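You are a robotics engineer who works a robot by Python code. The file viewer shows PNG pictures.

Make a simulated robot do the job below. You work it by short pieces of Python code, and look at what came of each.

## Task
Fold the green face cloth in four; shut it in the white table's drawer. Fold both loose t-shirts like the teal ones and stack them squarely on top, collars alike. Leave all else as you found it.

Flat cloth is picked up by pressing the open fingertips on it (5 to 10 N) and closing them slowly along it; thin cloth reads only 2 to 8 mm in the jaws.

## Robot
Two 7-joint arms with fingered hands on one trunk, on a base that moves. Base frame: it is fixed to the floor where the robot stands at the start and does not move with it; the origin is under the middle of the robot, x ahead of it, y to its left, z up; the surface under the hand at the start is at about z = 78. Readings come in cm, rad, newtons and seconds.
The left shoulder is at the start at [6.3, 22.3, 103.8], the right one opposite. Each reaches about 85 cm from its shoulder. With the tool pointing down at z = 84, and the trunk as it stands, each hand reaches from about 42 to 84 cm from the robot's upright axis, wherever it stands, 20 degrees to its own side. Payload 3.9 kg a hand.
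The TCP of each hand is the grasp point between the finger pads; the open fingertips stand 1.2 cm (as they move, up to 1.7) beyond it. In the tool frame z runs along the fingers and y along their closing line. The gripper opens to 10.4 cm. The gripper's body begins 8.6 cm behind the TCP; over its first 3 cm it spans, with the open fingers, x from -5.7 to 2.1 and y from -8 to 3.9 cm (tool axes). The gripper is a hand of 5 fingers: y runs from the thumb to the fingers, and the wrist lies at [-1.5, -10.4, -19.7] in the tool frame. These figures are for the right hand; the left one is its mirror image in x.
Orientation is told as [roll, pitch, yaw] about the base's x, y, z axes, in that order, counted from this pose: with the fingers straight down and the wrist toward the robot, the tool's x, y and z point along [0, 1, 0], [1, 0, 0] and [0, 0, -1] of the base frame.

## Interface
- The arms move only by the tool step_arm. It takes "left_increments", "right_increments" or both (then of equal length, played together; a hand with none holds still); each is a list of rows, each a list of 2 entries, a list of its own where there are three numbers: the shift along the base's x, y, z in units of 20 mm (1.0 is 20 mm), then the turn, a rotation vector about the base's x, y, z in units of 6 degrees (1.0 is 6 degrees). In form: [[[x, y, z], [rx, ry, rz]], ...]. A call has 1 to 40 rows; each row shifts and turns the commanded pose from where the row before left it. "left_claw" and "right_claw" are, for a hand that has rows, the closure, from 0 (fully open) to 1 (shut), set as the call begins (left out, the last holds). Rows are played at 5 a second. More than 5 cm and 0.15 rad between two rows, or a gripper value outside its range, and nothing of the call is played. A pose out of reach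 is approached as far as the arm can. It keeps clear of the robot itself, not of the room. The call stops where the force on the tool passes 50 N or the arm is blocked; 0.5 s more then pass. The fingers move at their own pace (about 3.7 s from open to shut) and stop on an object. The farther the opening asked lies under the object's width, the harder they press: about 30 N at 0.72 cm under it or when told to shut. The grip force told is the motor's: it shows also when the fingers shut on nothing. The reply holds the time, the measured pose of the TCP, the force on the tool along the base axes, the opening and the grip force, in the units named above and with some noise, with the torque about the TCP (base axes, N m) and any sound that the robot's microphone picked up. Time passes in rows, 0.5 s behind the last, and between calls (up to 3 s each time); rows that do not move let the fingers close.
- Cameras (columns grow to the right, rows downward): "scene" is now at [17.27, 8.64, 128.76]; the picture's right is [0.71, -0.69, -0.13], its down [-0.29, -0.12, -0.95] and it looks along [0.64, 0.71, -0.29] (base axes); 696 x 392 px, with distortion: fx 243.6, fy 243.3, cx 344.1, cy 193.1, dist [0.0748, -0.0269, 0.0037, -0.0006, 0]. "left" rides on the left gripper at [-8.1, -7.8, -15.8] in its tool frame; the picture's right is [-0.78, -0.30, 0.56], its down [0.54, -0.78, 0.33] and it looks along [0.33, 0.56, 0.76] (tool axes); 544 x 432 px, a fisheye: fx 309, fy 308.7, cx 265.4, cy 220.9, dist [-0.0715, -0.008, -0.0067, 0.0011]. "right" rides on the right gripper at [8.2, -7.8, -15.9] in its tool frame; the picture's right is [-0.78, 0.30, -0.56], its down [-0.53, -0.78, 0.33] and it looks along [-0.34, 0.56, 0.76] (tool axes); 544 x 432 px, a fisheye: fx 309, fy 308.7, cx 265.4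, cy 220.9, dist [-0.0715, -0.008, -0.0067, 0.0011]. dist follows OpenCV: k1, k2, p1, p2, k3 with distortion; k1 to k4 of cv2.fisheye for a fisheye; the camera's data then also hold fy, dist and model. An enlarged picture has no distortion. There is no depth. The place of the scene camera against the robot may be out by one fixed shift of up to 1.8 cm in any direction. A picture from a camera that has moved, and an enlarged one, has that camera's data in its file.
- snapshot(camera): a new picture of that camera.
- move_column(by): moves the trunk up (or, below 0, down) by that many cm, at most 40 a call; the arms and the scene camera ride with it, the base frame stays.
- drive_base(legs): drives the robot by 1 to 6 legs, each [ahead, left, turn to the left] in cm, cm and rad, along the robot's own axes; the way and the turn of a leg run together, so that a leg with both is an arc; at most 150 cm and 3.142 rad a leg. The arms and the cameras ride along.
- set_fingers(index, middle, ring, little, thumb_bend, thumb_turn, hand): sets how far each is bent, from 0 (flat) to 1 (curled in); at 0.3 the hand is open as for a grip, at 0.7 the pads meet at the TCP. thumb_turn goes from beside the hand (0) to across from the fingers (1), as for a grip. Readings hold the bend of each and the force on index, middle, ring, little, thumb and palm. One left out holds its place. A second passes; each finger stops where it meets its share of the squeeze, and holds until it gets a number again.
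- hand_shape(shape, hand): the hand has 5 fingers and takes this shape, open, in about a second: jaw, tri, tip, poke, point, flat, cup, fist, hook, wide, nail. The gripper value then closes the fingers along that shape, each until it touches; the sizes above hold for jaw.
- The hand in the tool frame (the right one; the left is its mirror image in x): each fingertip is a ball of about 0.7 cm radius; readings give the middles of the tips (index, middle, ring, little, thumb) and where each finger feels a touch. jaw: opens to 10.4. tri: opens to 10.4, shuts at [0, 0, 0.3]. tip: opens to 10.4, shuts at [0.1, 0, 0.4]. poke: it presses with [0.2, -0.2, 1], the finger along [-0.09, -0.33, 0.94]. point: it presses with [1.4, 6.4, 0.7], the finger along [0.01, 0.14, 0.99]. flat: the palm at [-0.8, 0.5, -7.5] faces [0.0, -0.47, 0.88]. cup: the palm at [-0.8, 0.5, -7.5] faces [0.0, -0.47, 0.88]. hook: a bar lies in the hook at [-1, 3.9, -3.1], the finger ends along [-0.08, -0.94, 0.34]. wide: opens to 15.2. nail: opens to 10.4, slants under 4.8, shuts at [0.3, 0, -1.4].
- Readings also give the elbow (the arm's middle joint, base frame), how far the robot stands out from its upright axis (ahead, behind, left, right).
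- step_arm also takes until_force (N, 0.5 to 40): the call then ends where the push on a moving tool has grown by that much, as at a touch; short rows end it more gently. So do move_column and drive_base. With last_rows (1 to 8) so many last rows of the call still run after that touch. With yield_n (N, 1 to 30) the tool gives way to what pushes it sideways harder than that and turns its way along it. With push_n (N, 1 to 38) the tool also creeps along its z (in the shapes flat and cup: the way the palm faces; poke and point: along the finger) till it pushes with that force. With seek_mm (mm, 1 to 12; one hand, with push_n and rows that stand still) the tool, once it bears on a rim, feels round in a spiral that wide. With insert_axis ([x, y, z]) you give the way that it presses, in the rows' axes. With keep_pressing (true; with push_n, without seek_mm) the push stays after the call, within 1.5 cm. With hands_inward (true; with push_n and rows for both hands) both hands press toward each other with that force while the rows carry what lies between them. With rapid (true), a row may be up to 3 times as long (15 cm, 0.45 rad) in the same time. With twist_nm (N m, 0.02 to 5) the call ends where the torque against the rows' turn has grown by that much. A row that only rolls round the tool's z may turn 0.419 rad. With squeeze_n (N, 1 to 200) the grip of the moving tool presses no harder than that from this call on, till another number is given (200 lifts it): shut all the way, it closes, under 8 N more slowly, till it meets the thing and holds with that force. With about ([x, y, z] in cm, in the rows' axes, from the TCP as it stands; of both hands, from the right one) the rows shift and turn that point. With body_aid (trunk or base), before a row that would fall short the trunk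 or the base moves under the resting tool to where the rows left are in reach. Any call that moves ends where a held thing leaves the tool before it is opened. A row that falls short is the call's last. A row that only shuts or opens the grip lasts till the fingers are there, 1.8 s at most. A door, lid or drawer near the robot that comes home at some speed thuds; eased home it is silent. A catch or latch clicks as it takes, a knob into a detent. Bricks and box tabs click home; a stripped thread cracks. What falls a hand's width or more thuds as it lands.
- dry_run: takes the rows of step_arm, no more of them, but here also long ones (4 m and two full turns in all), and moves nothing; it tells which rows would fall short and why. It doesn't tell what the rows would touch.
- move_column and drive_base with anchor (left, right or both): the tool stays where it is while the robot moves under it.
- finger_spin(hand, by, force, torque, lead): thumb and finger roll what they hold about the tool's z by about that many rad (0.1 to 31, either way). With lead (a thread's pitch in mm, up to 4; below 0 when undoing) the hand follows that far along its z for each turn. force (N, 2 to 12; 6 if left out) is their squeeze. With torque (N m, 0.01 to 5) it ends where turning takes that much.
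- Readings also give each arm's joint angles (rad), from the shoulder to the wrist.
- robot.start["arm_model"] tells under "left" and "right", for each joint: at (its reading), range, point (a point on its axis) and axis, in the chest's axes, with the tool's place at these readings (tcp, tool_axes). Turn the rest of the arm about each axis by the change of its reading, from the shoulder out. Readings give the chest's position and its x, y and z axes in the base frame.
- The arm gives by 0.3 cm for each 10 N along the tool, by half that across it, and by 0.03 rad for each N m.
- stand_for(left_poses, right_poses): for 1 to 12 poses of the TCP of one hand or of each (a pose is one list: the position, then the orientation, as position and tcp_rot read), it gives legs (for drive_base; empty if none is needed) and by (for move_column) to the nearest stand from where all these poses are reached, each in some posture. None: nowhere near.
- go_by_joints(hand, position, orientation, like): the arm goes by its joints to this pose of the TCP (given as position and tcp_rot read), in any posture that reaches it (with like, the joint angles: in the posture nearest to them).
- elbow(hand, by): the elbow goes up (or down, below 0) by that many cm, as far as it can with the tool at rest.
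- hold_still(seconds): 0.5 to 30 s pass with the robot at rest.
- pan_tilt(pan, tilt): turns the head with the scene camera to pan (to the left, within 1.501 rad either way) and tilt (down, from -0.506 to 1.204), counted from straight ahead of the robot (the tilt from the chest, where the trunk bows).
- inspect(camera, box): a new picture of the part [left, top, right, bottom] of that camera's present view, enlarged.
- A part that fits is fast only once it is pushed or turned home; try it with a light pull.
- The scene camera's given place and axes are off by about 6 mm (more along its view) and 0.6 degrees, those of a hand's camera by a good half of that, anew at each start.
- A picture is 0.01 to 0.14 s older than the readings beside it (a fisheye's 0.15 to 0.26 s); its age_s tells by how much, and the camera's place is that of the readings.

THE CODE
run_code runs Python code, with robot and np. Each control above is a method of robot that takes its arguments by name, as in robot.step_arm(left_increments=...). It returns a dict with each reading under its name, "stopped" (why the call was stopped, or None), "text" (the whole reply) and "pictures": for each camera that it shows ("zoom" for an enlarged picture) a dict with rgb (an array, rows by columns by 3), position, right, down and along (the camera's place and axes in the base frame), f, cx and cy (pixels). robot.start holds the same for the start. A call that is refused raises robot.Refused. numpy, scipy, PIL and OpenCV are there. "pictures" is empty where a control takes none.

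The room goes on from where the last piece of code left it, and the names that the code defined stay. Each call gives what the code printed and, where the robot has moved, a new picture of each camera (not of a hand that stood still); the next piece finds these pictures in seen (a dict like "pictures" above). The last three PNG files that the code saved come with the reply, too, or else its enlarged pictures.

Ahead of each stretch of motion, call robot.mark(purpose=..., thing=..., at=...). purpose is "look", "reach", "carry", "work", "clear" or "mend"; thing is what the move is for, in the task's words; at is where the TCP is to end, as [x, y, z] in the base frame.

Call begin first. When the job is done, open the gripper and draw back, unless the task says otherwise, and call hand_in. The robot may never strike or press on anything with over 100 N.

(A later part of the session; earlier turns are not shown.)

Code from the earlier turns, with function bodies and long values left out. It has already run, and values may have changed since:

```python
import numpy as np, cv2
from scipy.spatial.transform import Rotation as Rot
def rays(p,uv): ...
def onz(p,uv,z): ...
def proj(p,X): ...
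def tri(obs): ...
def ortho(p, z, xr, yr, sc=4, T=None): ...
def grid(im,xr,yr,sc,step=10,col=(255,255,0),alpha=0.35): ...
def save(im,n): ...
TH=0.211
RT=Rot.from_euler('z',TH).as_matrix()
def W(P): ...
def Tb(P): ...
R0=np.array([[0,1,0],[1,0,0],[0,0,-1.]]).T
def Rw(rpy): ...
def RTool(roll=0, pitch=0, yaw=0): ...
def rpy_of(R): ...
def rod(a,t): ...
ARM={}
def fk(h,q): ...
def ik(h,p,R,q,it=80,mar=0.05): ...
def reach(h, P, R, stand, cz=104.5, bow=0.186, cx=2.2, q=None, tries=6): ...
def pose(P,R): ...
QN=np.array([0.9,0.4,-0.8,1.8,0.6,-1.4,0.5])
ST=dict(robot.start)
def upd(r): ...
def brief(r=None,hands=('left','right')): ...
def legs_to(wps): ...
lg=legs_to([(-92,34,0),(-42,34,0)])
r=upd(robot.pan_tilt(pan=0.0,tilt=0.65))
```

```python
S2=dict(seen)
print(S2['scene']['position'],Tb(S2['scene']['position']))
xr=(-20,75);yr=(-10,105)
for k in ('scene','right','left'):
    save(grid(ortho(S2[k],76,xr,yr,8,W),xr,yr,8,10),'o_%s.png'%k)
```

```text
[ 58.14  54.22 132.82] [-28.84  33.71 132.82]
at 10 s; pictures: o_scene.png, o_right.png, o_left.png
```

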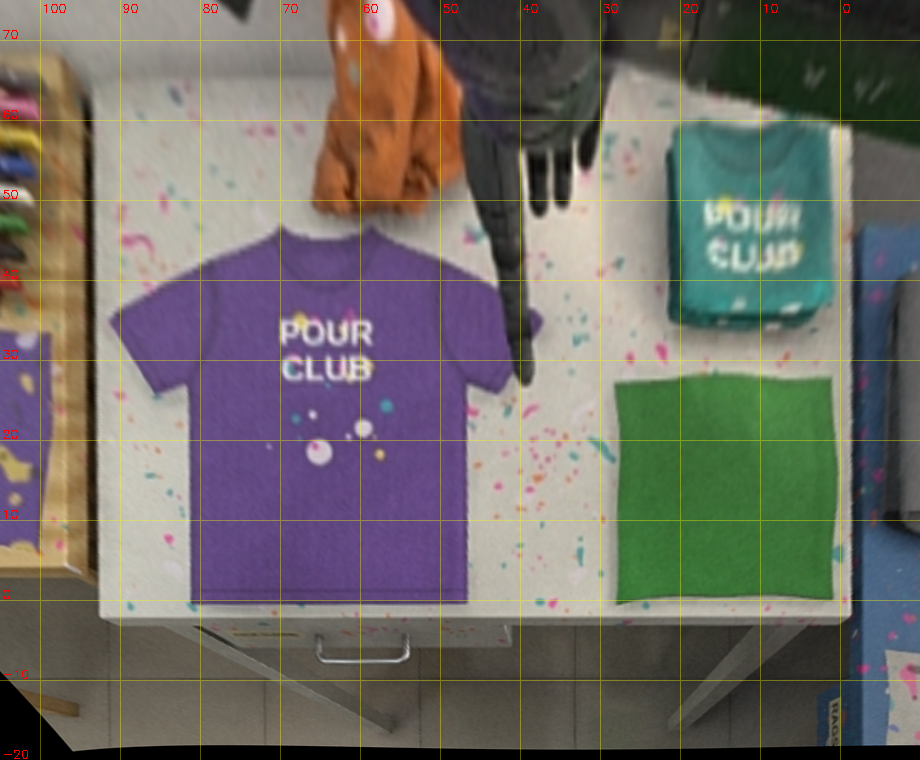

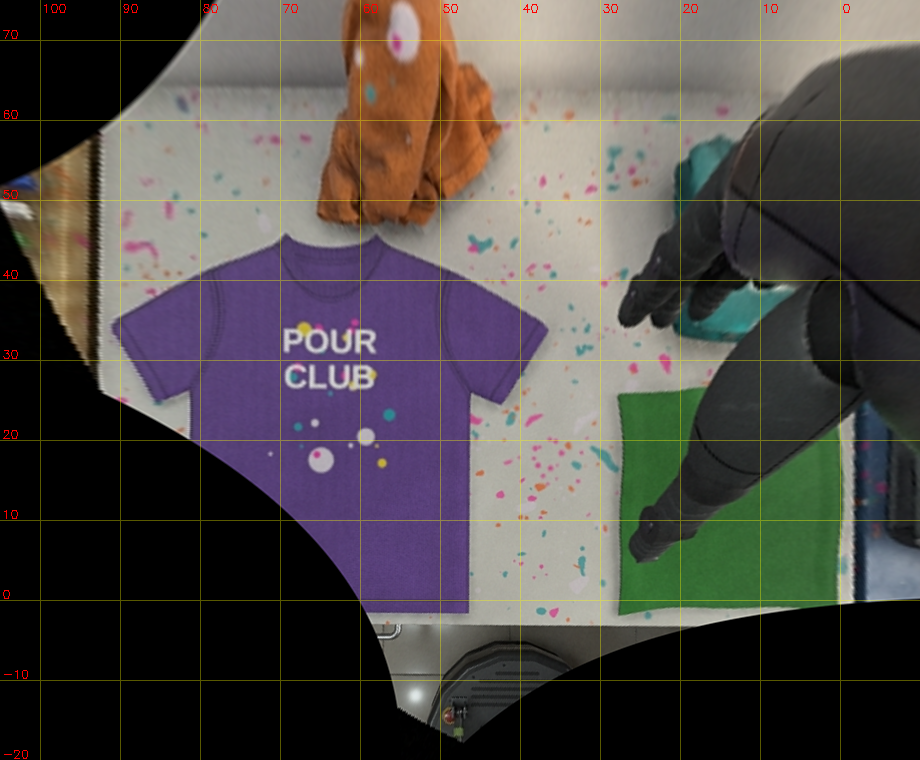

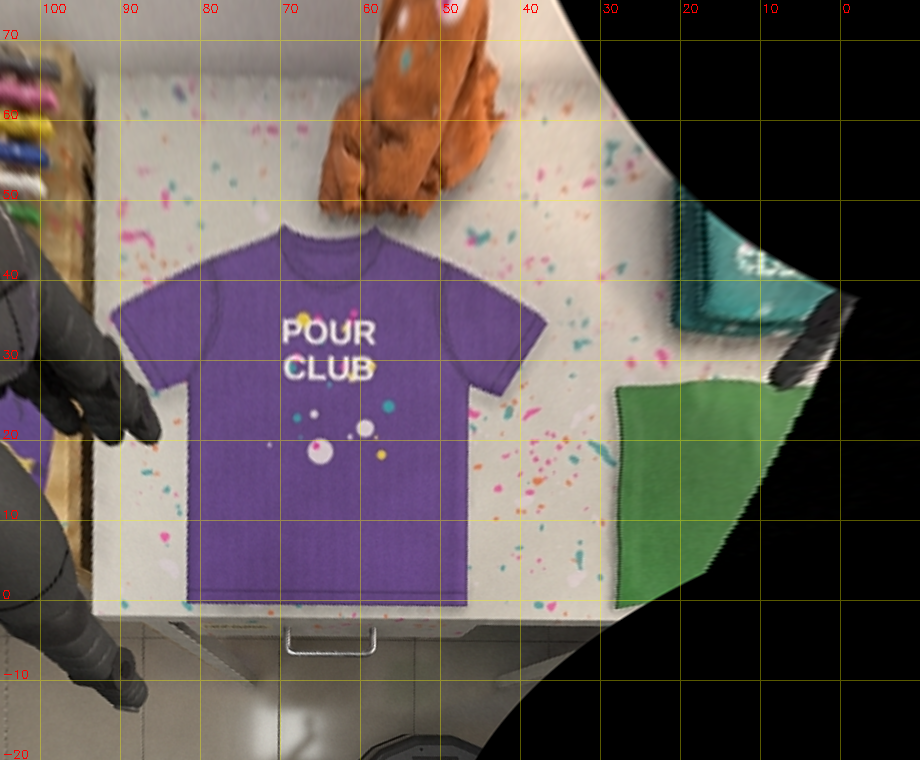

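```python
zt=robot.inspect(camera='scene',box=[360,145,450,205])['pictures']['zoom']
zo=robot.inspect(camera='right',box=[135,5,265,110])['pictures']['zoom']
zo2=robot.inspect(camera='left',box=[255,0,355,85])['pictures']['zoom']
```

```text
at 10 s; pictures: 021_zoom.png, 022_zoom.png, 023_zoom.png
```

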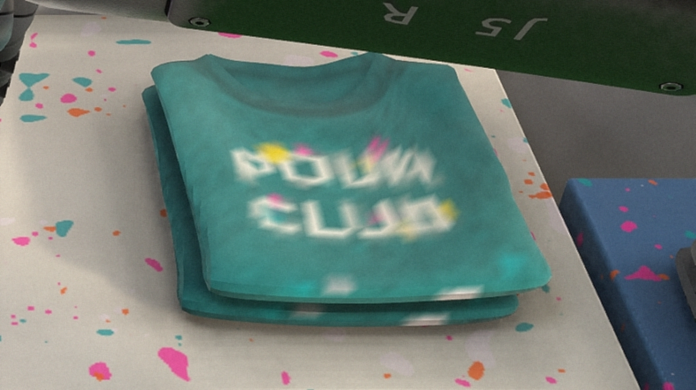

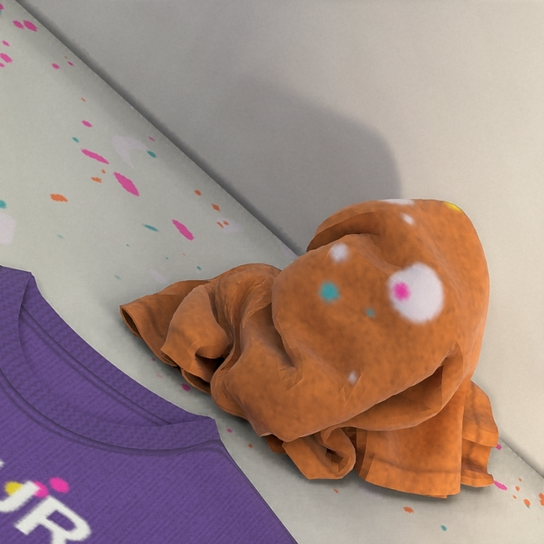

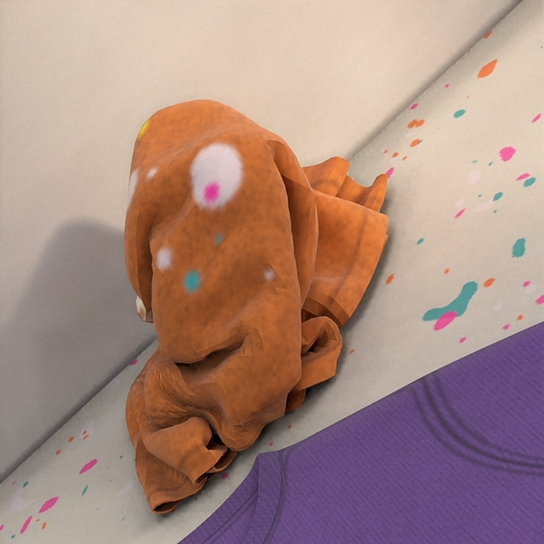

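```python
from scipy.spatial.transform import Slerp
from scipy.interpolate import PchipInterpolator
def cur(h): return Tb(ST[h+'_position']),Rw(ST[h+'_tcp_rot'])
def chest(): return np.array(ST['chest position']),np.array(ST['chest axes']).T
def ikT(h,P,R,q=None):
    c,Rc=chest(); return ik(h,Rc.T@(W(P)-c),Rc.T@R,QN if q is None else q)
def fkT(h,q):
    c,Rc=chest(); x,Rx,P,A=fk(h,q); return Tb(Rc@x+c),Rc@Rx,Tb(P@Rc.T+c)
def asR(o): return o if (isinstance(o,np.ndarray) and o.shape==(3,3)) else RTool(*o)
def plan(L=None,R=None,step=3.5,rstep=7.5,ease=True,start=None):
    # waypoints: (pos in table frame, (roll,pitch,yaw) deg or None); both lists of equal length
    tr={}
    for h,w in (('left',L),('right',R)):
        if w is None: continue
        p,Rm=cur(h) if start is None else start[h]; ps=[p];Rs=[Rm]
        for a,o in w:
            ps.append(ps[-1] if a is None else np.array(a,float)); Rs.append(Rs[-1] if o is None else asR(o))
        tr[h]=(np.array(ps),Rot.from_matrix(np.array(Rs)))
    n=len(next(iter(tr.values()))[0]); dur=np.full(n-1,1e-3)
    for ps,Rs in tr.values():
        assert len(ps)==n
        dur=np.maximum(dur,np.linalg.norm(np.diff(ps,axis=0),axis=1)/step)
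        dur=np.maximum(dur,np.degrees((Rs[1:]*Rs[:-1].inv()).magnitude())/rstep)
    t=np.r_[0,np.cumsum(dur)]; N=int(np.ceil(t[-1]-1e-6))+(1 if ease and t[-1]>2 else 0); N=max(N,1)
    while True:
        w=np.ones(N)
        if ease and N>=4: w[0]=w[-1]=0.5
        s=np.clip(np.r_[0,np.cumsum(w)]/w.sum()*t[-1],0,t[-1]); out={}; ok=True; pts={}
        for h,(ps,Rs) in tr.items():
            P=PchipInterpolator(t,ps)(s); Q=Slerp(t,Rs)(s)
            d=np.diff(P,axis=0)@RT.T; rv=(Q[1:]*Q[:-1].inv()).as_rotvec()
            if np.linalg.norm(d,axis=1).max()>4.9 or np.linalg.norm(rv,axis=1).max()>0.147: ok=False
            out[h+'_increments']=[[list(map(float,a/2)),list(map(float,np.degrees(b)/6))] for a,b in zip(d,rv)]
            pts[h]=(P,Q)
        if ok: break
        N+=1
    plan.pts=pts
    return out
ZR=[[0,0,0],[0,0,0]]
def move(L=None,R=None,step=3.5,rstep=7.5,ease=True,lc=None,rc=None,hold=0,quiet=False,**kw):
    rows=plan(L,R,step,rstep,ease)
    for k in rows: rows[k]=rows[k]+[ZR]*hold
    if lc is not None: kw['left_claw']=lc
    if rc is not None: kw['right_claw']=rc
    n=len(next(iter(rows.values())))
    for i in range(0,n,40):
        r=upd(robot.step_arm(**{k:v[i:i+40] for k,v in rows.items()},**kw))
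        if r['stopped']: break
    if not quiet: brief(r,[h for h,w in (('left',L),('right',R)) if w is not None])
    return r
def dry(L=None,R=None,step=3.5,rstep=7.5):
    rows=plan(L,R,step,rstep); n=len(next(iter(rows.values())))
    if n>40: rows=plan(L,R,4.8,8.4)
    r=robot.dry_run(**rows); print(n,'rows:',r['text']); return r
def still(hands,n,**kw):
    r=upd(robot.step_arm(**{h+'_increments':[ZR]*n for h in hands},**kw)); brief(r,hands); return r
def mark(p,t,at): robot.mark(purpose=p,thing=t,at=[float(a) for a in W(at)])
def snap(c='scene'): return robot.snapshot(camera=c)['pictures'][c]
def top(p,name='top.png',z=76.5,xr=(-15,70),yr=(-8,98),sc=9,step=10): save(grid(ortho(p,z,xr,yr,sc,W),xr,yr,sc,step),name)
qg,e=ikT('right',[1,2,93],RTool(0,0,45)); print(qg,e)
q0=np.array(ST['right_joint angles'])
for s in np.linspace(0,1,9):
    x,Rx,P=fkT('right',q0+(qg-q0)*s); print(x,'cam',x+RT.T@Rx@[8.2,-7.8,-15.9],'wrist',P[5],'elbow',P[3])
dry(L=[([2.2,25,90],(0,0,-45))])
```

```text
[ 0.64  1.21 -0.34  1.97  1.53 -1.28 -0.25] 0.0036701035211082066
[  9.69  37.38 101.28] cam [  1.87  45.59 117.17] wrist [ -0.79  35.89 120.99] elbow [ -7.31   6.38 118.67]
[  2.12  44.39 102.27] cam [  3.75  41.08 121.44] wrist [  1.19  30.73 119.97] elbow [ -7.63   2.33 114.09]
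[  0.02  46.29 112.24] cam [  8.75  32.57 123.03] wrist [  2.72  24.95 118.4 ] elbow [ -9.09  -1.61 109.8 ]
[  5.78  40.23 122.46] cam [ 13.19  22.46 119.28] wrist [  3.46  18.8  116.48] elbow [-11.59  -5.37 106.08]
[ 15.21  28.19 125.15] cam [ 13.6   13.89 111.97] wrist [  3.22  12.57 114.53] elbow [-14.95  -8.9  103.22]
[ 21.77  15.3  118.73] cam [  9.37   8.49 105.29] wrist [  1.99   6.6  112.9 ] elbow [-18.9  -12.11 101.41]
[ 21.3    6.15 107.45] cam [  2.44   5.73 102.48] wrist [ -0.06   1.25 111.95] elbow [-23.13 -14.94 100.79]
[13.56  2.26 97.42] cam [ -4.67   4.03 104.16] wrist [ -2.63  -3.19 111.87] elbow [-27.31 -17.33 101.38]
[ 1.  2. 93.] cam [-10.31   2.28 108.9 ] wrist [ -5.32  -6.46 112.73] elbow [-31.09 -19.22 103.14]
16 rows: every row is in reach
left fingertips at the last pose, as now bent (base frame): [[94.7, 48.5, 89.9], [95.7, 49.8, 89.8], [96.7, 51.2, 90.2], [97.3, 52.6, 92.1], [85.2, 55.3, 89.9]]
at 10 s; pictures: scene
```

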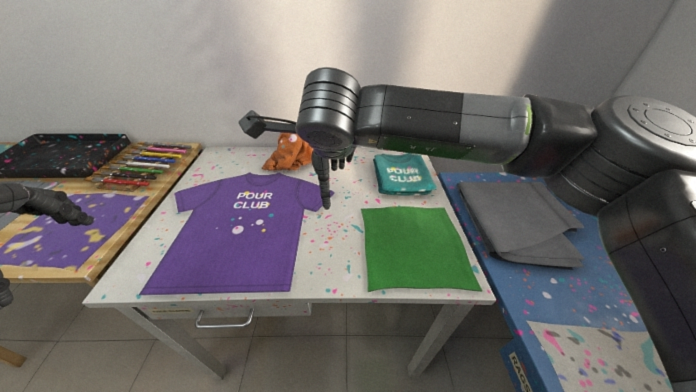

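```python
mark('reach','green face cloth',[2.2,3.6,88])
qg,e=ikT('right',[2.2,3.6,88],RTool(0,0,45))
try:
    r=upd(robot.go_by_joints(hand='right',position=list(map(float,W([2.2,3.6,88]))),orientation=list(map(float,rpy_of(RTool(0,0,45)))),like=list(map(float,qg)))); brief(r)
except robot.Refused as ex: print('refused',ex)
```

```text
L [ -9.26  72.36 105.37] [-0.  0.  0.] F [-0.2  0.2  0.1] gap 10.37 grip 0.1 ff [0.1, 0.0, 0.0, 0.0, 0.1, 0.1] q [0.171, 1.276, 0.649, 2.299, 1.433, -1.794, 0.546]
R [ 2.18  3.62 87.97] [ 0.  0. 45.] F [ 0.1 -0.   0.1] gap 10.37 grip 0.1 ff [0.0, 0.1, 0.0, 0.0, 0.0, 0.0] q [0.606, 1.148, -0.442, 1.946, 1.433, -1.185, -0.258]
base [-42.62  33.78] -0.3 chest 112.75 0.08 t 14.8
at 15 s; pictures: scene, right
```

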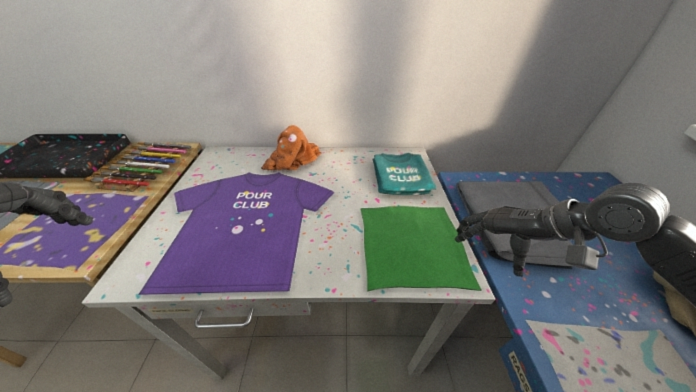

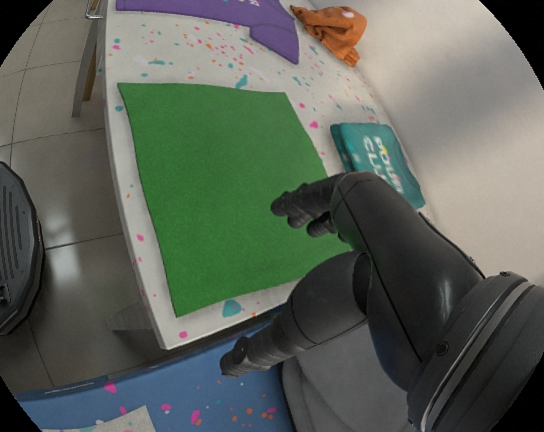

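```python
S3=dict(seen)
zsA=robot.inspect(camera='scene',box=[280,130,510,310])['pictures']['zoom']
zsB=robot.inspect(camera='scene',box=[70,130,340,330])['pictures']['zoom']
mark('reach','green face cloth',[2.2,25,83])
r=move(L=[([1,36,92],(0,0,-35)),([2.0,25,83],(0,0,-45))],R=[([2.1,3.6,86],None),([2.0,3.6,83],None)],lc=0.58,rc=0.58)
S4=dict(r['pictures'])
print(ST['left_fingertips'],ST['right_fingertips'])
```

```text
left hand out of reach, approached as far as the arm can row 13 (row 13: joint 1, 2 at its end (1 is at the shoulder); short by 3.0 cm and 0.035 rad)
left joints allow a turn about the tool's z of [0.873, 0.0]
right joints allow a turn about the tool's z of [1.571, -2.967]
L [ 0.88 36.6  92.36] [ -0.   0. -34.] F [-0.1  0.1  0. ] gap 4.24 grip 0.1 ff [0.1, 0.0, 0.1, 0.0, 0.1, 0.1] q [-1.147, 2.559, 1.18, 2.121, 1.105, -0.902, 1.161]
R [ 2.22  3.62 85.69] [ 0.  0. 45.] F [-0.2 -0.3  0.2] gap 4.39 grip 0.0 ff [0.0, 0.0, 0.1, 0.0, 0.1, 0.0] q [0.564, 1.141, -0.456, 1.939, 1.407, -1.14, -0.276]
base [-42.62  33.78] -0.3 chest 112.64 0.083 t 18.5
[[-0.67, 2.93, 0.52], [1.1, 2.86, 0.36], [2.73, 2.98, 0.06], [4.27, 3.23, -1.26], [0.02, -2.94, 0.32]] [[0.59, 2.83, 0.42], [-1.07, 2.96, 0.42], [-2.73, 2.85, -0.05], [-4.32, 3.26, -1.29], [-0.04, -2.97, 0.26]]
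at 18 s; pictures: scene, right, left, 028_zoom.png, 029_zoom.png
```

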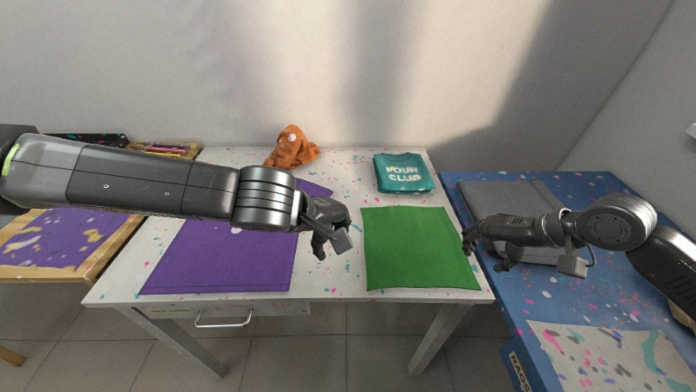

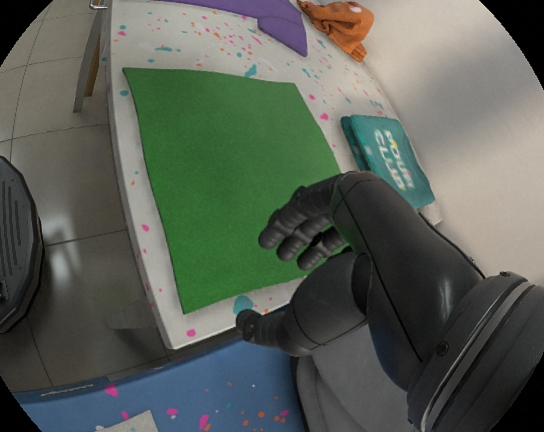

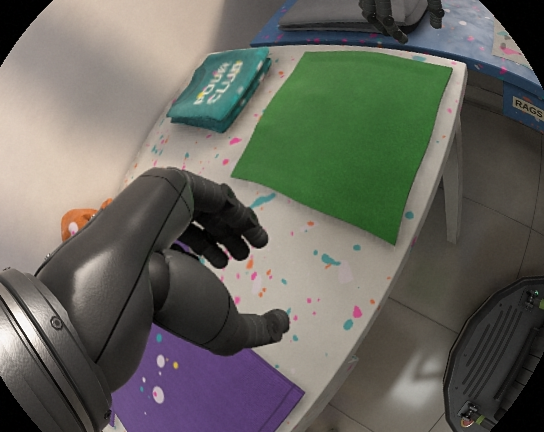

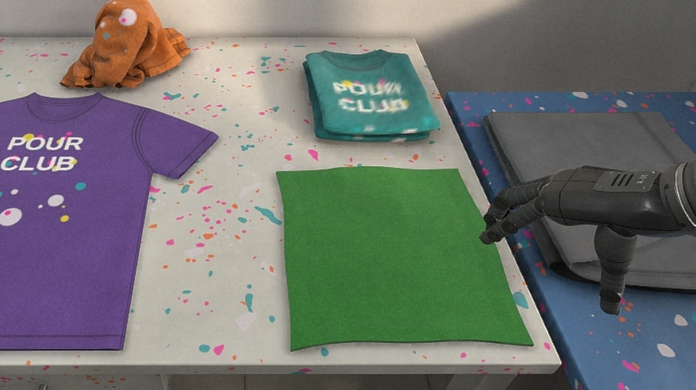

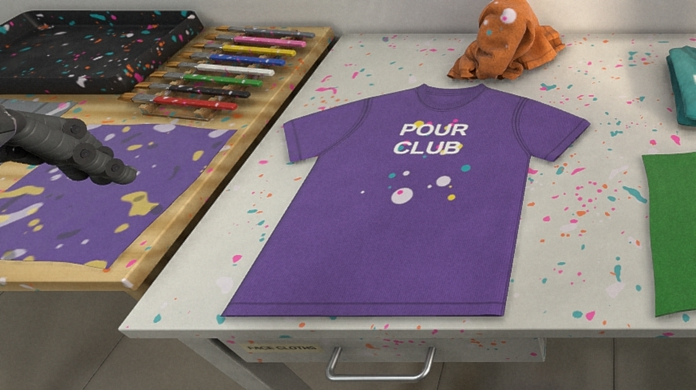

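```python
brief()
qg,e=ikT('left',[2.0,25,85],RTool(0,0,-45)); print(qg,e)
q0=np.array(ST['left_joint angles'])
for s in np.linspace(0,1,9):
    x,Rx,P=fkT('left',q0+(qg-q0)*s); print(x,'cam',x+RT.T@Rx@[-8.1,-7.8,-15.9],'wrist',P[5],'elbow',P[3])
# feature matches on top views
views=[('scene',zsA),('scene',zsB),('right',S2['right']),('left',S2['left']),('right',S3['right']),('right',S4['right']),('left',S4['left'])]
xr=(-4,64);yr=(-2,94);sc=10
sift=cv2.SIFT_create(contrastThreshold=0.02)
feat=[]
for n,p in views:
    o=ortho(p,76.2,xr,yr,sc,W); hsv=cv2.cvtColor(o,cv2.COLOR_RGB2HSV)
    kp,de=sift.detectAndCompute(cv2.cvtColor(o,cv2.COLOR_RGB2GRAY),None)
    P=np.array([[xr[1]-k.pt[1]/sc,yr[1]-k.pt[0]/sc,76.2] for k in kp])
    ok=~((P[:,0]>30)&(P[:,1]<25))&~((P[:,0]>44)&(P[:,1]>40)&(P[:,1]<68))&~((P[:,0]<29)&(P[:,1]<29)&(P[:,0]>-1.5))&~((P[:,0]<47)&(P[:,1]>45)&(P[:,1]<83))&(P[:,0]>-2)
    feat.append((P[ok],de[ok],proj(p,W(P[ok]))))
M=[]
for i in range(len(views)):
    for j in range(i+1,len(views)):
        if views[i][0]==views[j][0]=='scene': continue
        m=cv2.BFMatcher().knnMatch(feat[i][1],feat[j][1],k=2)
        g=[(a.queryIdx,a.trainIdx) for a,b in m if a.distance<0.75*b.distance and np.linalg.norm(feat[i][0][a.queryIdx]-feat[j][0][a.trainIdx])<2.5]
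        if len(g)>3:
            d=np.array([feat[i][0][a]-feat[j][0][b] for a,b in g]); print(i,j,len(g),np.median(d,0))
            M.append((i,j,np.array([feat[i][2][a] for a,b in g]),np.array([feat[j][2][b] for a,b in g])))
```

```text
L [ 0.88 36.6  92.36] [ -0.   0. -34.] F [-0.1  0.1  0. ] gap 4.24 grip 0.1 ff [0.1, 0.0, 0.1, 0.0, 0.1, 0.1] q [-1.147, 2.559, 1.18, 2.121, 1.105, -0.902, 1.161]
R [ 2.22  3.62 85.69] [ 0.  0. 45.] F [-0.2 -0.3  0.2] gap 4.39 grip 0.0 ff [0.0, 0.0, 0.1, 0.0, 0.1, 0.0] q [0.564, 1.141, -0.456, 1.939, 1.407, -1.14, -0.276]
base [-42.62  33.78] -0.3 chest 112.64 0.083 t 18.5
[ 0.93  0.16 -1.    1.82  0.61 -1.47  0.43] 0.0013975828688099828
[ 0.7  36.38 92.44] cam [-10.24  34.04 108.38] wrist [ -6.98  43.46 112.21] elbow [-12.2   71.89 121.3 ]
[ 8.13 55.7  95.92] cam [ -3.21  46.93 109.1 ] wrist [ -3.93  55.95 114.76] elbow [-20.34  79.69 123.98]
[ 7.06 72.55 97.14] cam [ -1.49  59.91 109.25] wrist [ -5.2   67.91 115.26] elbow [-29.18  85.26 121.75]
[ 2.22 82.16 92.78] cam [ -2.98  68.82 105.98] wrist [ -8.24  76.19 111.62] elbow [-35.95  87.98 114.99]
[-0.97 82.15 84.47] cam [-4.14 70.65 99.87] wrist [ -9.62  78.4  104.75] elbow [-38.5   87.51 105.61]
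[-0.18 73.05 77.03] cam [-3.2  64.68 94.36] wrist [-7.61 73.65 98.12] elbow [-36.08  83.88  96.38]
[ 2.87 57.82 74.68] cam [-1.66 52.65 92.9 ] wrist [-3.6  62.82 95.49] elbow [-29.58  77.44  90.07]
[ 4.45 40.55 78.2 ] cam [-2.93 38.05 96.05] wrist [-1.31 48.35 98.36] elbow [-21.26  68.89  88.45]
[ 2. 25. 85.] cam [ -9.24  24.79 100.9 ] wrist [ -4.32  33.46 104.72] elbow [-13.94  59.11  91.76]
Traceback (most recent call last):
  File "code15", line 8, in <module>
    views=[('scene',zsA),('scene',zsB),('right',S2['right']),('left',S2['left']),('right',S3['right']),('right',S4['right']),('left',S4['left'])]
                                                                                                                ~~^^^^^^^^^
KeyError: 'right'
at 18 s; pictures: none, as the robot has not moved
```

```python
S4=dict(seen); print(S4.keys())
S4['right']=snap('right'); S4['left']=snap('left')
mark('reach','green face cloth',[2.0,25,89])
qg,e=ikT('left',[2.0,25,89],RTool(0,0,-45))
try:
    r=upd(robot.go_by_joints(hand='left',position=list(map(float,W([2.0,25,89]))),orientation=list(map(float,rpy_of(RTool(0,0,-45)))),like=list(map(float,qg)))); brief(r)
except robot.Refused as ex: print('refused',ex)
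```

```text
dict_keys(['scene', 'right', 'left'])
refused it found no way there; nothing moved
at 18 s; pictures: scene
```

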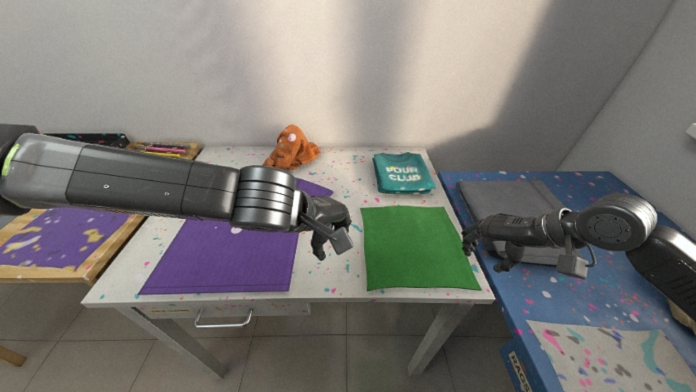

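```python
def jpath(h,P,o,seed=None,n=9,pr=True):
    qg,e=ikT(h,P,asR(o),seed); q0=np.array(ST[h+'_joint angles']); p0=cur(h)[0]; P=np.array(P,float); X=[]
    for s in np.linspace(0,1,n): X.append(fkT(h,q0+(qg-q0)*s)[0])
    X=np.array(X); d=P-p0; t=np.clip((X-p0)@d/(d@d),0,1); dev=np.linalg.norm(X-p0-t[:,None]*d,axis=1).max()
    if pr: print(P,o,'q',qg,round(e,2),'dev',round(dev,1),'zmin',X[:,2].min().round(1),'elbow',fkT(h,qg)[2][3])
    return qg
for P in ([0,55,96],[0,62,96],[0,68,96],[2,62,100]):
    for seed in (QN,[0.6,0.9,-0.2,2.0,1.2,-1.5,0.3],[0.3,1.1,0.2,2.0,1.3,-1.5,0.3]):
        jpath('left',P,(0,0,-35),np.array(seed),n=21)
```

```text
[ 0. 55. 96.] (0, 0, -35) q [ 0.83  0.94 -0.42  2.19  1.22 -1.54  0.27] 0.0 dev 20.7 zmin 92.4 elbow [-24.24  81.42  99.1 ]
[ 0. 55. 96.] (0, 0, -35) q [ 0.78  0.86 -0.33  2.19  1.18 -1.63  0.24] 0.0 dev 21.3 zmin 92.4 elbow [-23.7   79.93  97.04]
[ 0. 55. 96.] (0, 0, -35) q [ 0.81  0.92 -0.4   2.19  1.21 -1.57  0.26] 0.02 dev 20.9 zmin 92.4 elbow [-24.09  81.02  98.5 ]
[ 0. 62. 96.] (0, 0, -35) q [ 0.69  1.15 -0.3   2.11  1.39 -1.4   0.08] 0.03 dev 14.0 zmin 92.4 elbow [-29.71  85.15 102.25]
[ 0. 62. 96.] (0, 0, -35) q [ 0.63  1.02 -0.15  2.11  1.32 -1.54  0.05] 0.01 dev 15.0 zmin 92.4 elbow [-28.43  83.15  98.56]
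[ 0. 62. 96.] (0, 0, -35) q [ 0.64  1.06 -0.19  2.11  1.34 -1.5   0.06] 0.0 dev 14.7 zmin 92.4 elbow [-28.82  83.79  99.59]
[ 0. 68. 96.] (0, 0, -35) q [ 0.53  1.32 -0.19  2.01  1.55 -1.27 -0.11] 0.01 dev 9.0 zmin 92.4 elbow [-33.76  87.1  105.8 ]
[ 0. 68. 96.] (0, 0, -35) q [ 0.48  1.12  0.01  2.    1.43 -1.49 -0.13] 0.01 dev 10.8 zmin 92.4 elbow [-31.8   84.93 100.13]
[ 0. 68. 96.] (0, 0, -35) q [ 0.48  1.11  0.01  2.01  1.43 -1.49 -0.13] 0.01 dev 10.9 zmin 92.4 elbow [-31.74  84.86  99.98]
[  2.  62. 100.] (0, 0, -35) q [ 0.88  1.05 -0.32  2.02  1.4  -1.55  0.07] 0.03 dev 16.2 zmin 92.4 elbow [-25.82  83.57 102.14]
[  2.  62. 100.] (0, 0, -35) q [ 0.84  0.96 -0.22  2.02  1.34 -1.65  0.05] 0.03 dev 16.9 zmin 92.4 elbow [-24.74  82.13  99.97]
[  2.  62. 100.] (0, 0, -35) q [ 0.86  1.02 -0.29  2.02  1.38 -1.59  0.07] 0.02 dev 16.4 zmin 92.4 elbow [-25.44  83.1  101.39]
at 18 s; pictures: none, as the robot has not moved
```

```python
def gj(h,P,o,q):
    try:
        r=upd(robot.go_by_joints(hand=h,position=list(map(float,W(P))),orientation=list(map(float,rpy_of(asR(o)))),like=list(map(float,q)))); brief(r,[h]); return r
    except robot.Refused as ex: print('refused',ex)
mark('mend','green face cloth',[0,61,96])
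qg=jpath('left',[0,61,96],(0,0,-35),np.array([0.7,0.8,-0.2,2.1,1.2,-1.6,0.1]))
r=gj('left',[0,61,96],(0,0,-35),qg)
dry(L=[([2.0,25,85],(0,0,-45))])
```

```text
[ 0. 61. 96.] (0, 0, -35) q [ 0.63  0.92 -0.11  2.13  1.26 -1.63  0.05] 0.01 dev 16.4 zmin 92.4 elbow [-27.03  81.38  96.45]
L [-0.03 61.07 96.  ] [  0.   0. -35.] F [0.  0.1 0.1] gap 4.24 grip 0.0 ff [0.0, 0.0, 0.0, 0.0, 0.0, 0.0] q [0.639, 0.935, -0.133, 2.136, 1.262, -1.62, 0.068]
base [-42.62  33.78] -0.3 chest 112.8 0.08 t 22.5
12 rows: every row is in reach
left fingertips at the last pose, as now bent (base frame): [[92.3, 50.0, 84.6], [93.2, 51.4, 84.6], [94.1, 52.8, 85.0], [95.1, 54.0, 86.2], [87.8, 53.7, 84.7]]
at 22 s; pictures: scene, left
```

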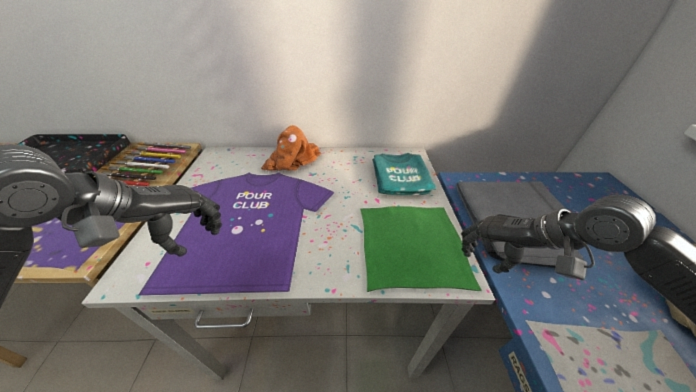

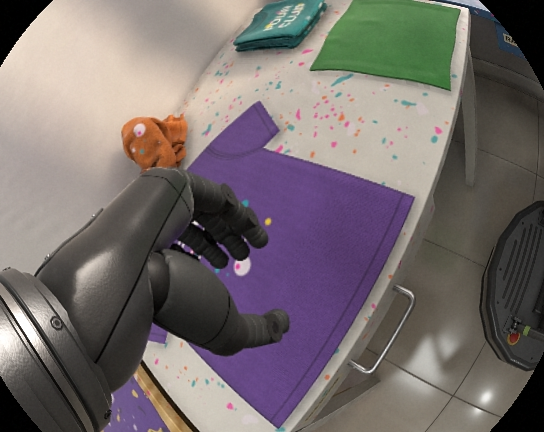

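```python
S5=dict(seen)
from scipy.optimize import least_squares
views=[('scene',zsA),('scene',zsB),('right',S2['right']),('left',S2['left']),('right',S3['right']),('right',S4['right']),('left',S4['left']),('left',S5['left'])]
def matches(views,xr=(-4,64),yr=(-2,94),sc=10,excl=None,z=76.2):
    sift=cv2.SIFT_create(contrastThreshold=0.015); feat=[]
    for n,p in views:
        o=ortho(p,z,xr,yr,sc,W)
        kp,de=sift.detectAndCompute(cv2.cvtColor(o,cv2.COLOR_RGB2GRAY),None)
        P=np.array([[xr[1]-k.pt[1]/sc,yr[1]-k.pt[0]/sc,z] for k in kp]); sz=np.array([k.size for k in kp])
        ok=excl(P)&(sz<25)
        feat.append((P[ok],de[ok],proj(p,W(P[ok]))))
    M=[]
    for i in range(len(views)):
        for j in range(i+1,len(views)):
            if views[i][0]==views[j][0]=='scene' and np.linalg.norm(views[i][1]['position']-views[j][1]['position'])<1: continue
            m=cv2.BFMatcher().knnMatch(feat[i][1],feat[j][1],k=2)
            g=[(a.queryIdx,a.trainIdx) for a,b in m if a.distance<0.78*b.distance and np.linalg.norm(feat[i][0][a.queryIdx]-feat[j][0][a.trainIdx])<2.5]
            if len(g)>3:
                d=np.array([feat[i][0][a]-feat[j][0][b] for a,b in g]); print(i,j,len(g),np.median(d,0)[:2],end=' ; ')
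                M.append((i,j,np.array([feat[i][2][a] for a,b in g]),np.array([feat[j][2][b] for a,b in g])))
    return M
ex=lambda P: ~((P[:,0]>30)&(P[:,1]<24))&~((P[:,0]>44)&(P[:,1]>40)&(P[:,1]<68))&~((P[:,0]<29)&(P[:,1]<29)&(P[:,0]>-1.5))&~((P[:,0]<47)&(P[:,1]>45)&(P[:,1]<83))&(P[:,0]>-2.3)&(P[:,1]<91)
M=matches(views,excl=ex)
CAL={k:np.zeros(6) for k in('scene','left','right')}
def cal(p,n,c=None):
    c=CAL[n] if c is None else c
    A=np.stack([p['right'],p['down'],p['along']],1); A2=A@Rot.from_rotvec(c[:3]).as_matrix()
    q=dict(p); q['right'],q['down'],q['along']=A2.T; q['position']=p['position']+A@c[3:]; q['cal']=True; return q
def res(x):
    C={'scene':x[0:6],'left':x[6:12],'right':x[12:18]}; z=x[18]; out=[]
    V=[cal(p,n,C[n]) for n,p in views]
    for i,j,a,b in M: out.append((onz(V[i],a,z)-onz(V[j],b,z))[:,:2].ravel()/0.15)
    out+= [x[0:3]/0.007,x[3:6]/1.0,x[6:9]/0.004,x[9:12]/0.25,x[12:15]/0.004,x[15:18]/0.25]
    return np.concatenate(out)
sol=least_squares(res,np.r_[np.zeros(18),76.2],loss='soft_l1',x_scale=np.r_[[.01]*3,[1]*3,[.01]*3,[1]*3,[.01]*3,[1]*3,1])
x=sol.x; print(); print(np.degrees(x[0:3]),x[3:6],np.degrees(x[6:9]),x[9:12],np.degrees(x[12:15]),x[15:18],x[18],np.median(np.abs(res(x)))*0.15)
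CAL={'scene':x[0:6],'left':x[6:12],'right':x[12:18]}; ZT=x[18]
a=grid(ortho(cal(zsA,'scene'),ZT+0.5,(-6,34),(-5,35),12,W),(-6,34),(-5,35),12,5)
b=grid(ortho(cal(S4['right'],'right'),ZT+0.5,(-6,34),(-5,35),12,W),(-6,34),(-5,35),12,5)
c=grid(ortho(cal(S4['left'],'left'),ZT+0.5,(-6,34),(-5,35),12,W),(-6,34),(-5,35),12,5)
save(np.hstack([a,b,c]),'g.png')
```

```text
0 2 93 [0.92 0.22] ; 0 3 38 [ 0.25 -0.15] ; 0 4 40 [-0.08 -1.88] ; 0 5 22 [-0.5  -2.28] ; 0 6 32 [-0.44 -1.24] ; 0 7 52 [-0.25  0.62] ; 1 2 96 [0.93 0.26] ; 1 3 52 [ 0.23 -0.14] ; 1 4 43 [-0.1  -1.88] ; 1 5 16 [-0.54 -2.28] ; 1 6 38 [-0.44 -1.18] ; 1 7 60 [-0.42  0.59] ; 2 3 87 [-0.69 -0.37] ; 2 4 63 [-1.02 -2.08] ; 2 6 23 [-1.31 -1.34] ; 2 7 83 [-1.2   0.47] ; 3 4 73 [-0.34 -1.73] ; 3 5 52 [-0.81 -2.16] ; 3 6 21 [-0.72 -1.06] ; 3 7 106 [-0.61  0.81] ; 4 5 123 [-0.42 -0.47] ; 4 6 21 [-0.54  0.73] ; 4 7 23 [-0.09  2.39] ; 5 6 20 [-0.14  1.29] ; 6 7 27 [0.52 1.78] ; 
[-0.33  0.49  0.14] [-1.25  0.66  0.41] [ 0.18  0.29 -0.6 ] [1.1  0.77 0.71] [-0.11  0.2  -0.19] [-1.02  0.1  -0.  ] 76.7672969170599 0.08862959622437216
at 22 s; pictures: g.png
```

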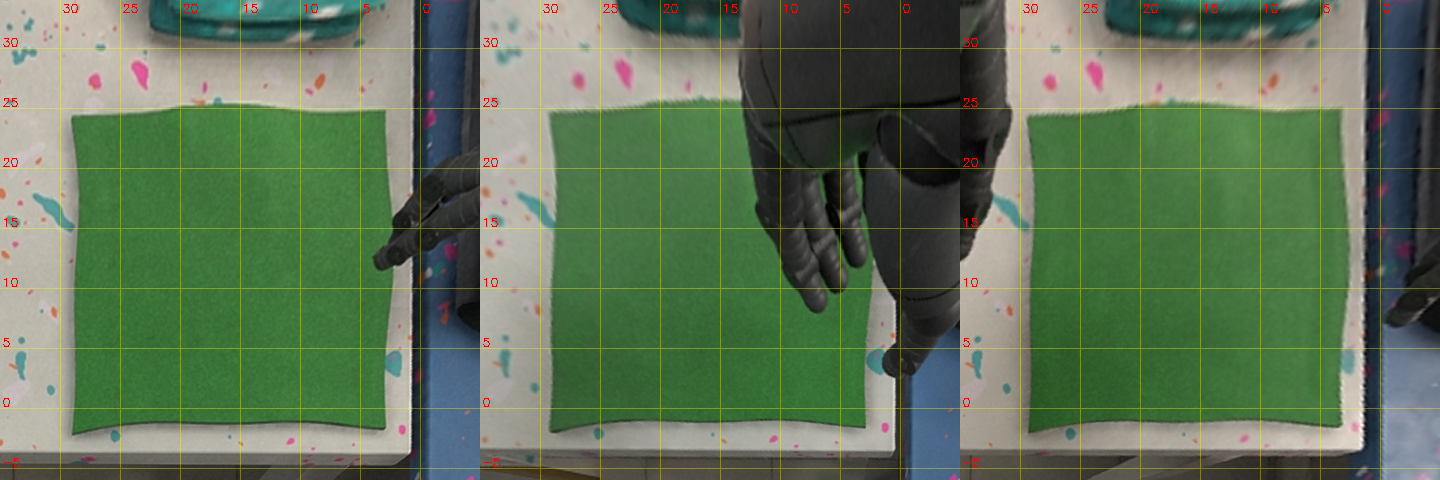

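```python
def tipsW(h):
    return np.array(ST[h+'_position'])+np.array(ST[h+'_fingertips'])@Rw(ST[h+'_tcp_rot']).T
ims=[]
for cam,box in (('left',[190,190,320,360]),('right',[220,200,350,370])):
    p=robot.inspect(camera=cam,box=box)['pictures']['zoom']; im=p['rgb'].copy()
    for pp,col in ((p,(255,0,0)),(cal(p,cam),(0,255,255))):
        T=tipsW(cam)
        for t,uv in zip(T,proj(pp,T)):
            rad=0.7*pp['f']/((t-pp['position'])@pp['along']); cv2.circle(im,(int(uv[0]),int(uv[1])),int(rad),col,1)
    ims.append(im)
save(np.hstack(ims),'a.png')
ims=[]
for h,box in (('left',[140,185,240,265]),('right',[440,205,540,285])):
    p=robot.inspect(camera='scene',box=box)['pictures']['zoom']; im=p['rgb'].copy()
    for pp,col in ((p,(255,0,0)),(cal(p,'scene'),(0,255,255))):
        T=tipsW(h)
        for t,uv in zip(T,proj(pp,T)):
            rad=0.7*pp['f']/((t-pp['position'])@pp['along']); cv2.circle(im,(int(uv[0]),int(uv[1])),int(rad),col,1)
    ims.append(im)
save(np.hstack(ims),'b.png')
```

```text
at 22 s; pictures: a.png, b.png
```

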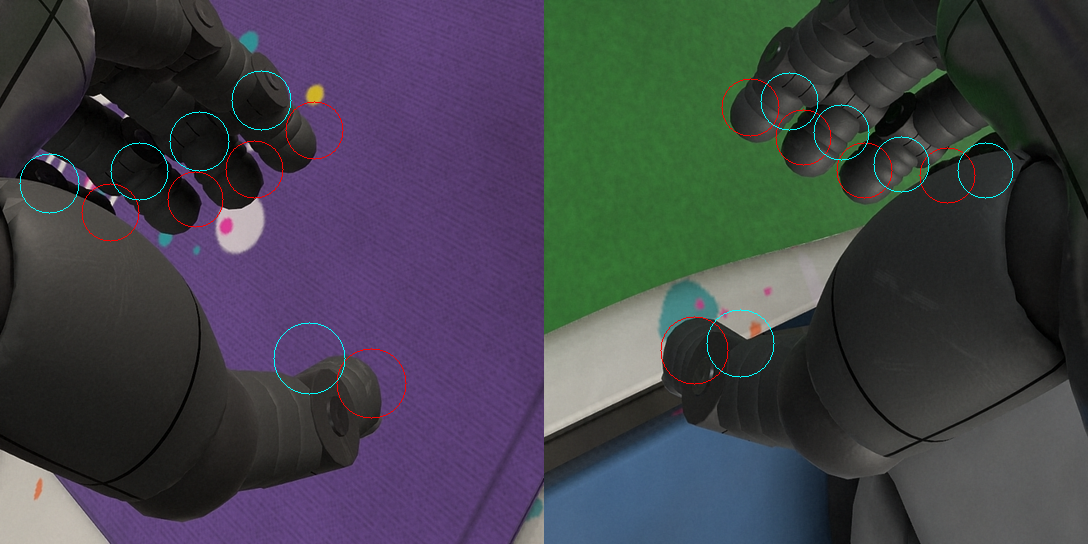

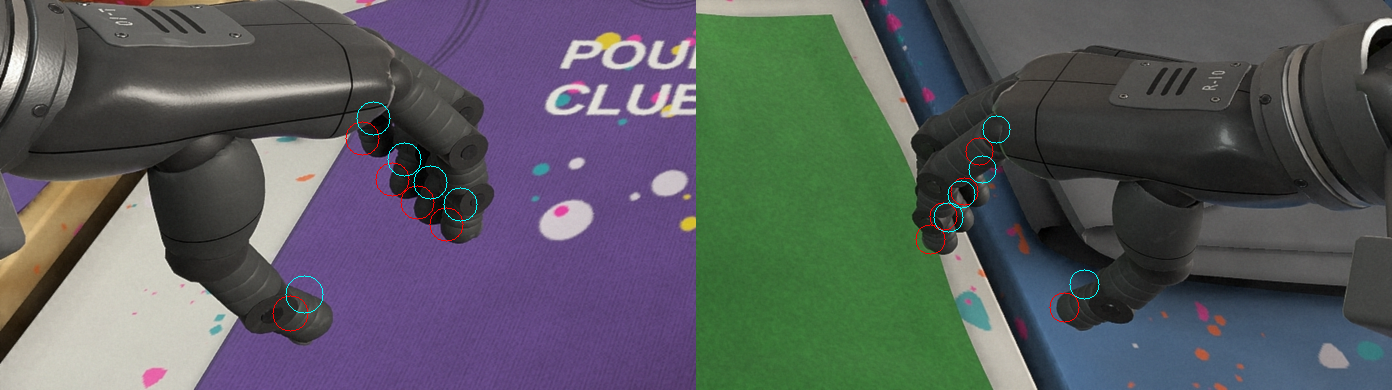

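```python
def res2(x,pr=False):
    C={'scene':x[0:6],'left':x[6:12],'right':x[12:18]}; z=x[18]; out=[]
    V=[cal(p,n,C[n]) for n,p in views]
    for i,j,a,b in M:
        d=(onz(V[i],a,z)-onz(V[j],b,z))[:,:2]
        if pr: print(i,j,np.median(d@RT[:2,:2],0),end=' ; ')
        d=d/0.3; d=d/np.sqrt(np.sqrt(1+d*d)); out.append(d.ravel()*np.sqrt(3/len(a)))
    out+= [x[0:3]/0.007,x[3:6]/1.0,x[6:9]/0.004,x[9:12]/0.2,x[12:15]/0.004,x[15:18]/0.2]
    return np.concatenate(out)
sol=least_squares(res2,np.r_[np.zeros(18),76.2],x_scale=np.r_[[.01]*3,[1]*3,[.01]*3,[1]*3,[.01]*3,[1]*3,1])
x=sol.x; res2(x,True); print(); print(np.degrees(x[0:3]),x[3:6],np.degrees(x[6:9]),x[9:12],np.degrees(x[12:15]),x[15:18],x[18])
CAL={'scene':x[0:6],'left':x[6:12],'right':x[12:18]}; ZT=x[18]
a=grid(ortho(cal(zsA,'scene'),ZT+0.5,(-6,34),(-5,35),12,W),(-6,34),(-5,35),12,5)
b=grid(ortho(cal(S4['right'],'right'),ZT+0.5,(-6,34),(-5,35),12,W),(-6,34),(-5,35),12,5)
c=grid(ortho(cal(S4['left'],'left'),ZT+0.5,(-6,34),(-5,35),12,W),(-6,34),(-5,35),12,5)
save(np.hstack([a,b,c]),'g.png')
```

```text
0 2 [-0.02  0.02] ; 0 3 [-0.01 -0.12] ; 0 4 [0.09 0.1 ] ; 0 5 [-0.16 -0.16] ; 0 6 [-0.04 -0.16] ; 0 7 [0.12 0.28] ; 1 2 [-0.01  0.02] ; 1 3 [-0.02 -0.11] ; 1 4 [0.08 0.1 ] ; 1 5 [-0.17 -0.15] ; 1 6 [-0.03 -0.15] ; 1 7 [0.1  0.31] ; 2 3 [ 0.01 -0.13] ; 2 4 [0.13 0.08] ; 2 6 [-0.02 -0.15] ; 2 7 [0.13 0.3 ] ; 3 4 [0.11 0.22] ; 3 5 [-0.15 -0.08] ; 3 6 [-0.05 -0.04] ; 3 7 [0.12 0.46] ; 4 5 [-0.28 -0.29] ; 4 6 [-0.14 -0.25] ; 4 7 [0.04 0.07] ; 5 6 [0.11 0.08] ; 6 7 [0.21 0.41] ; 
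[-0.19  0.17  0.24] [-0.69 -0.18  0.38] [ 0.08  0.41 -0.43] [ 0.27 -0.11  0.05] [0.25 0.05 0.  ] [-0.11 -0.09 -0.24] 77.93392554837988
at 22 s; pictures: g.png
```

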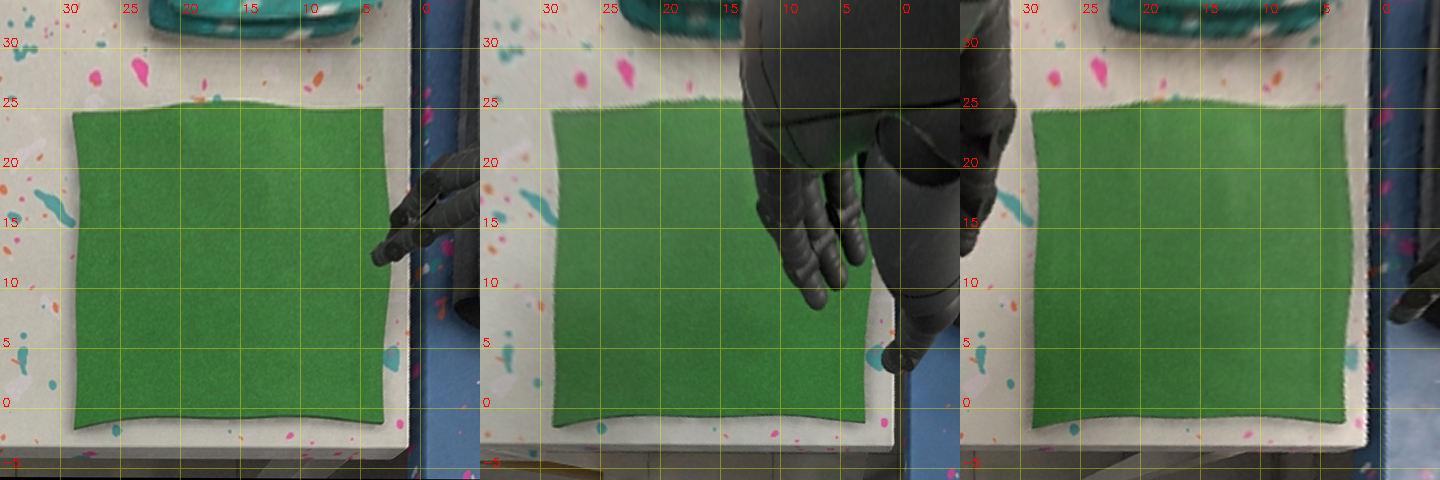

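```python
mark('reach','green face cloth',[1.3,25.9,79.5])
r=move(L=[([1.3,29,86],(0,0,-45)),([1.3,25.9,80.6],(0,0,-45))],R=[([1.7,5.7,83],(0,0,45)),([1.6,5.9,80.6],(0,0,45))])
if not r['stopped']:
    r=still(['left','right'],5,push_n=6)
```

```text
left joints allow a turn about the tool's z of [3.142, -1.222]
right joints allow a turn about the tool's z of [1.571, -2.967]
L [ 1.32 25.82 80.55] [ -0.  -0. -45.] F [0.1 0.2 0.4] gap 4.24 grip 0.1 ff [0.1, 0.0, 0.1, 0.1, 0.0, 0.1] q [0.799, 0.178, -0.984, 1.813, 0.525, -1.401, 0.363]
R [ 1.61  5.8  80.59] [ 0.  0. 45.] F [-0.2 -0.2  0. ] gap 4.39 grip 0.0 ff [0.0, 0.0, 0.0, 0.0, 0.1, 0.0] q [0.482, 1.077, -0.511, 1.941, 1.279, -1.047, -0.251]
base [-42.62  33.78] -0.3 chest 112.8 0.081 t 25.4
left_mean force [0.19, 0.11, 0.29]
right_mean force [0.06, 0.1, 0.79]
left joints allow a turn about the tool's z of [3.142, -1.222]
right joints allow a turn about the tool's z of [1.745, -2.967]
L [ 1.3  25.92 79.41] [ -0.  -0. -45.] F [ 0.4 -0.1  0.8] gap 4.26 grip 0.0 ff [0.0, 0.1, 0.1, 0.0, 0.0, 0.1] q [0.782, 0.185, -0.993, 1.801, 0.511, -1.372, 0.358]
R [ 1.58  5.84 79.44] [ 0. -0. 45.] F [ 0.4 -0.1  2.8] gap 4.41 grip 0.1 ff [0.0, 0.0, 0.1, 0.1, 0.0, 0.1] q [0.463, 1.068, -0.52, 1.927, 1.265, -1.023, -0.264]
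base [-42.62  33.78] -0.3 chest 112.81 0.08 t 27.0
at 27 s; pictures: scene, right, left
```

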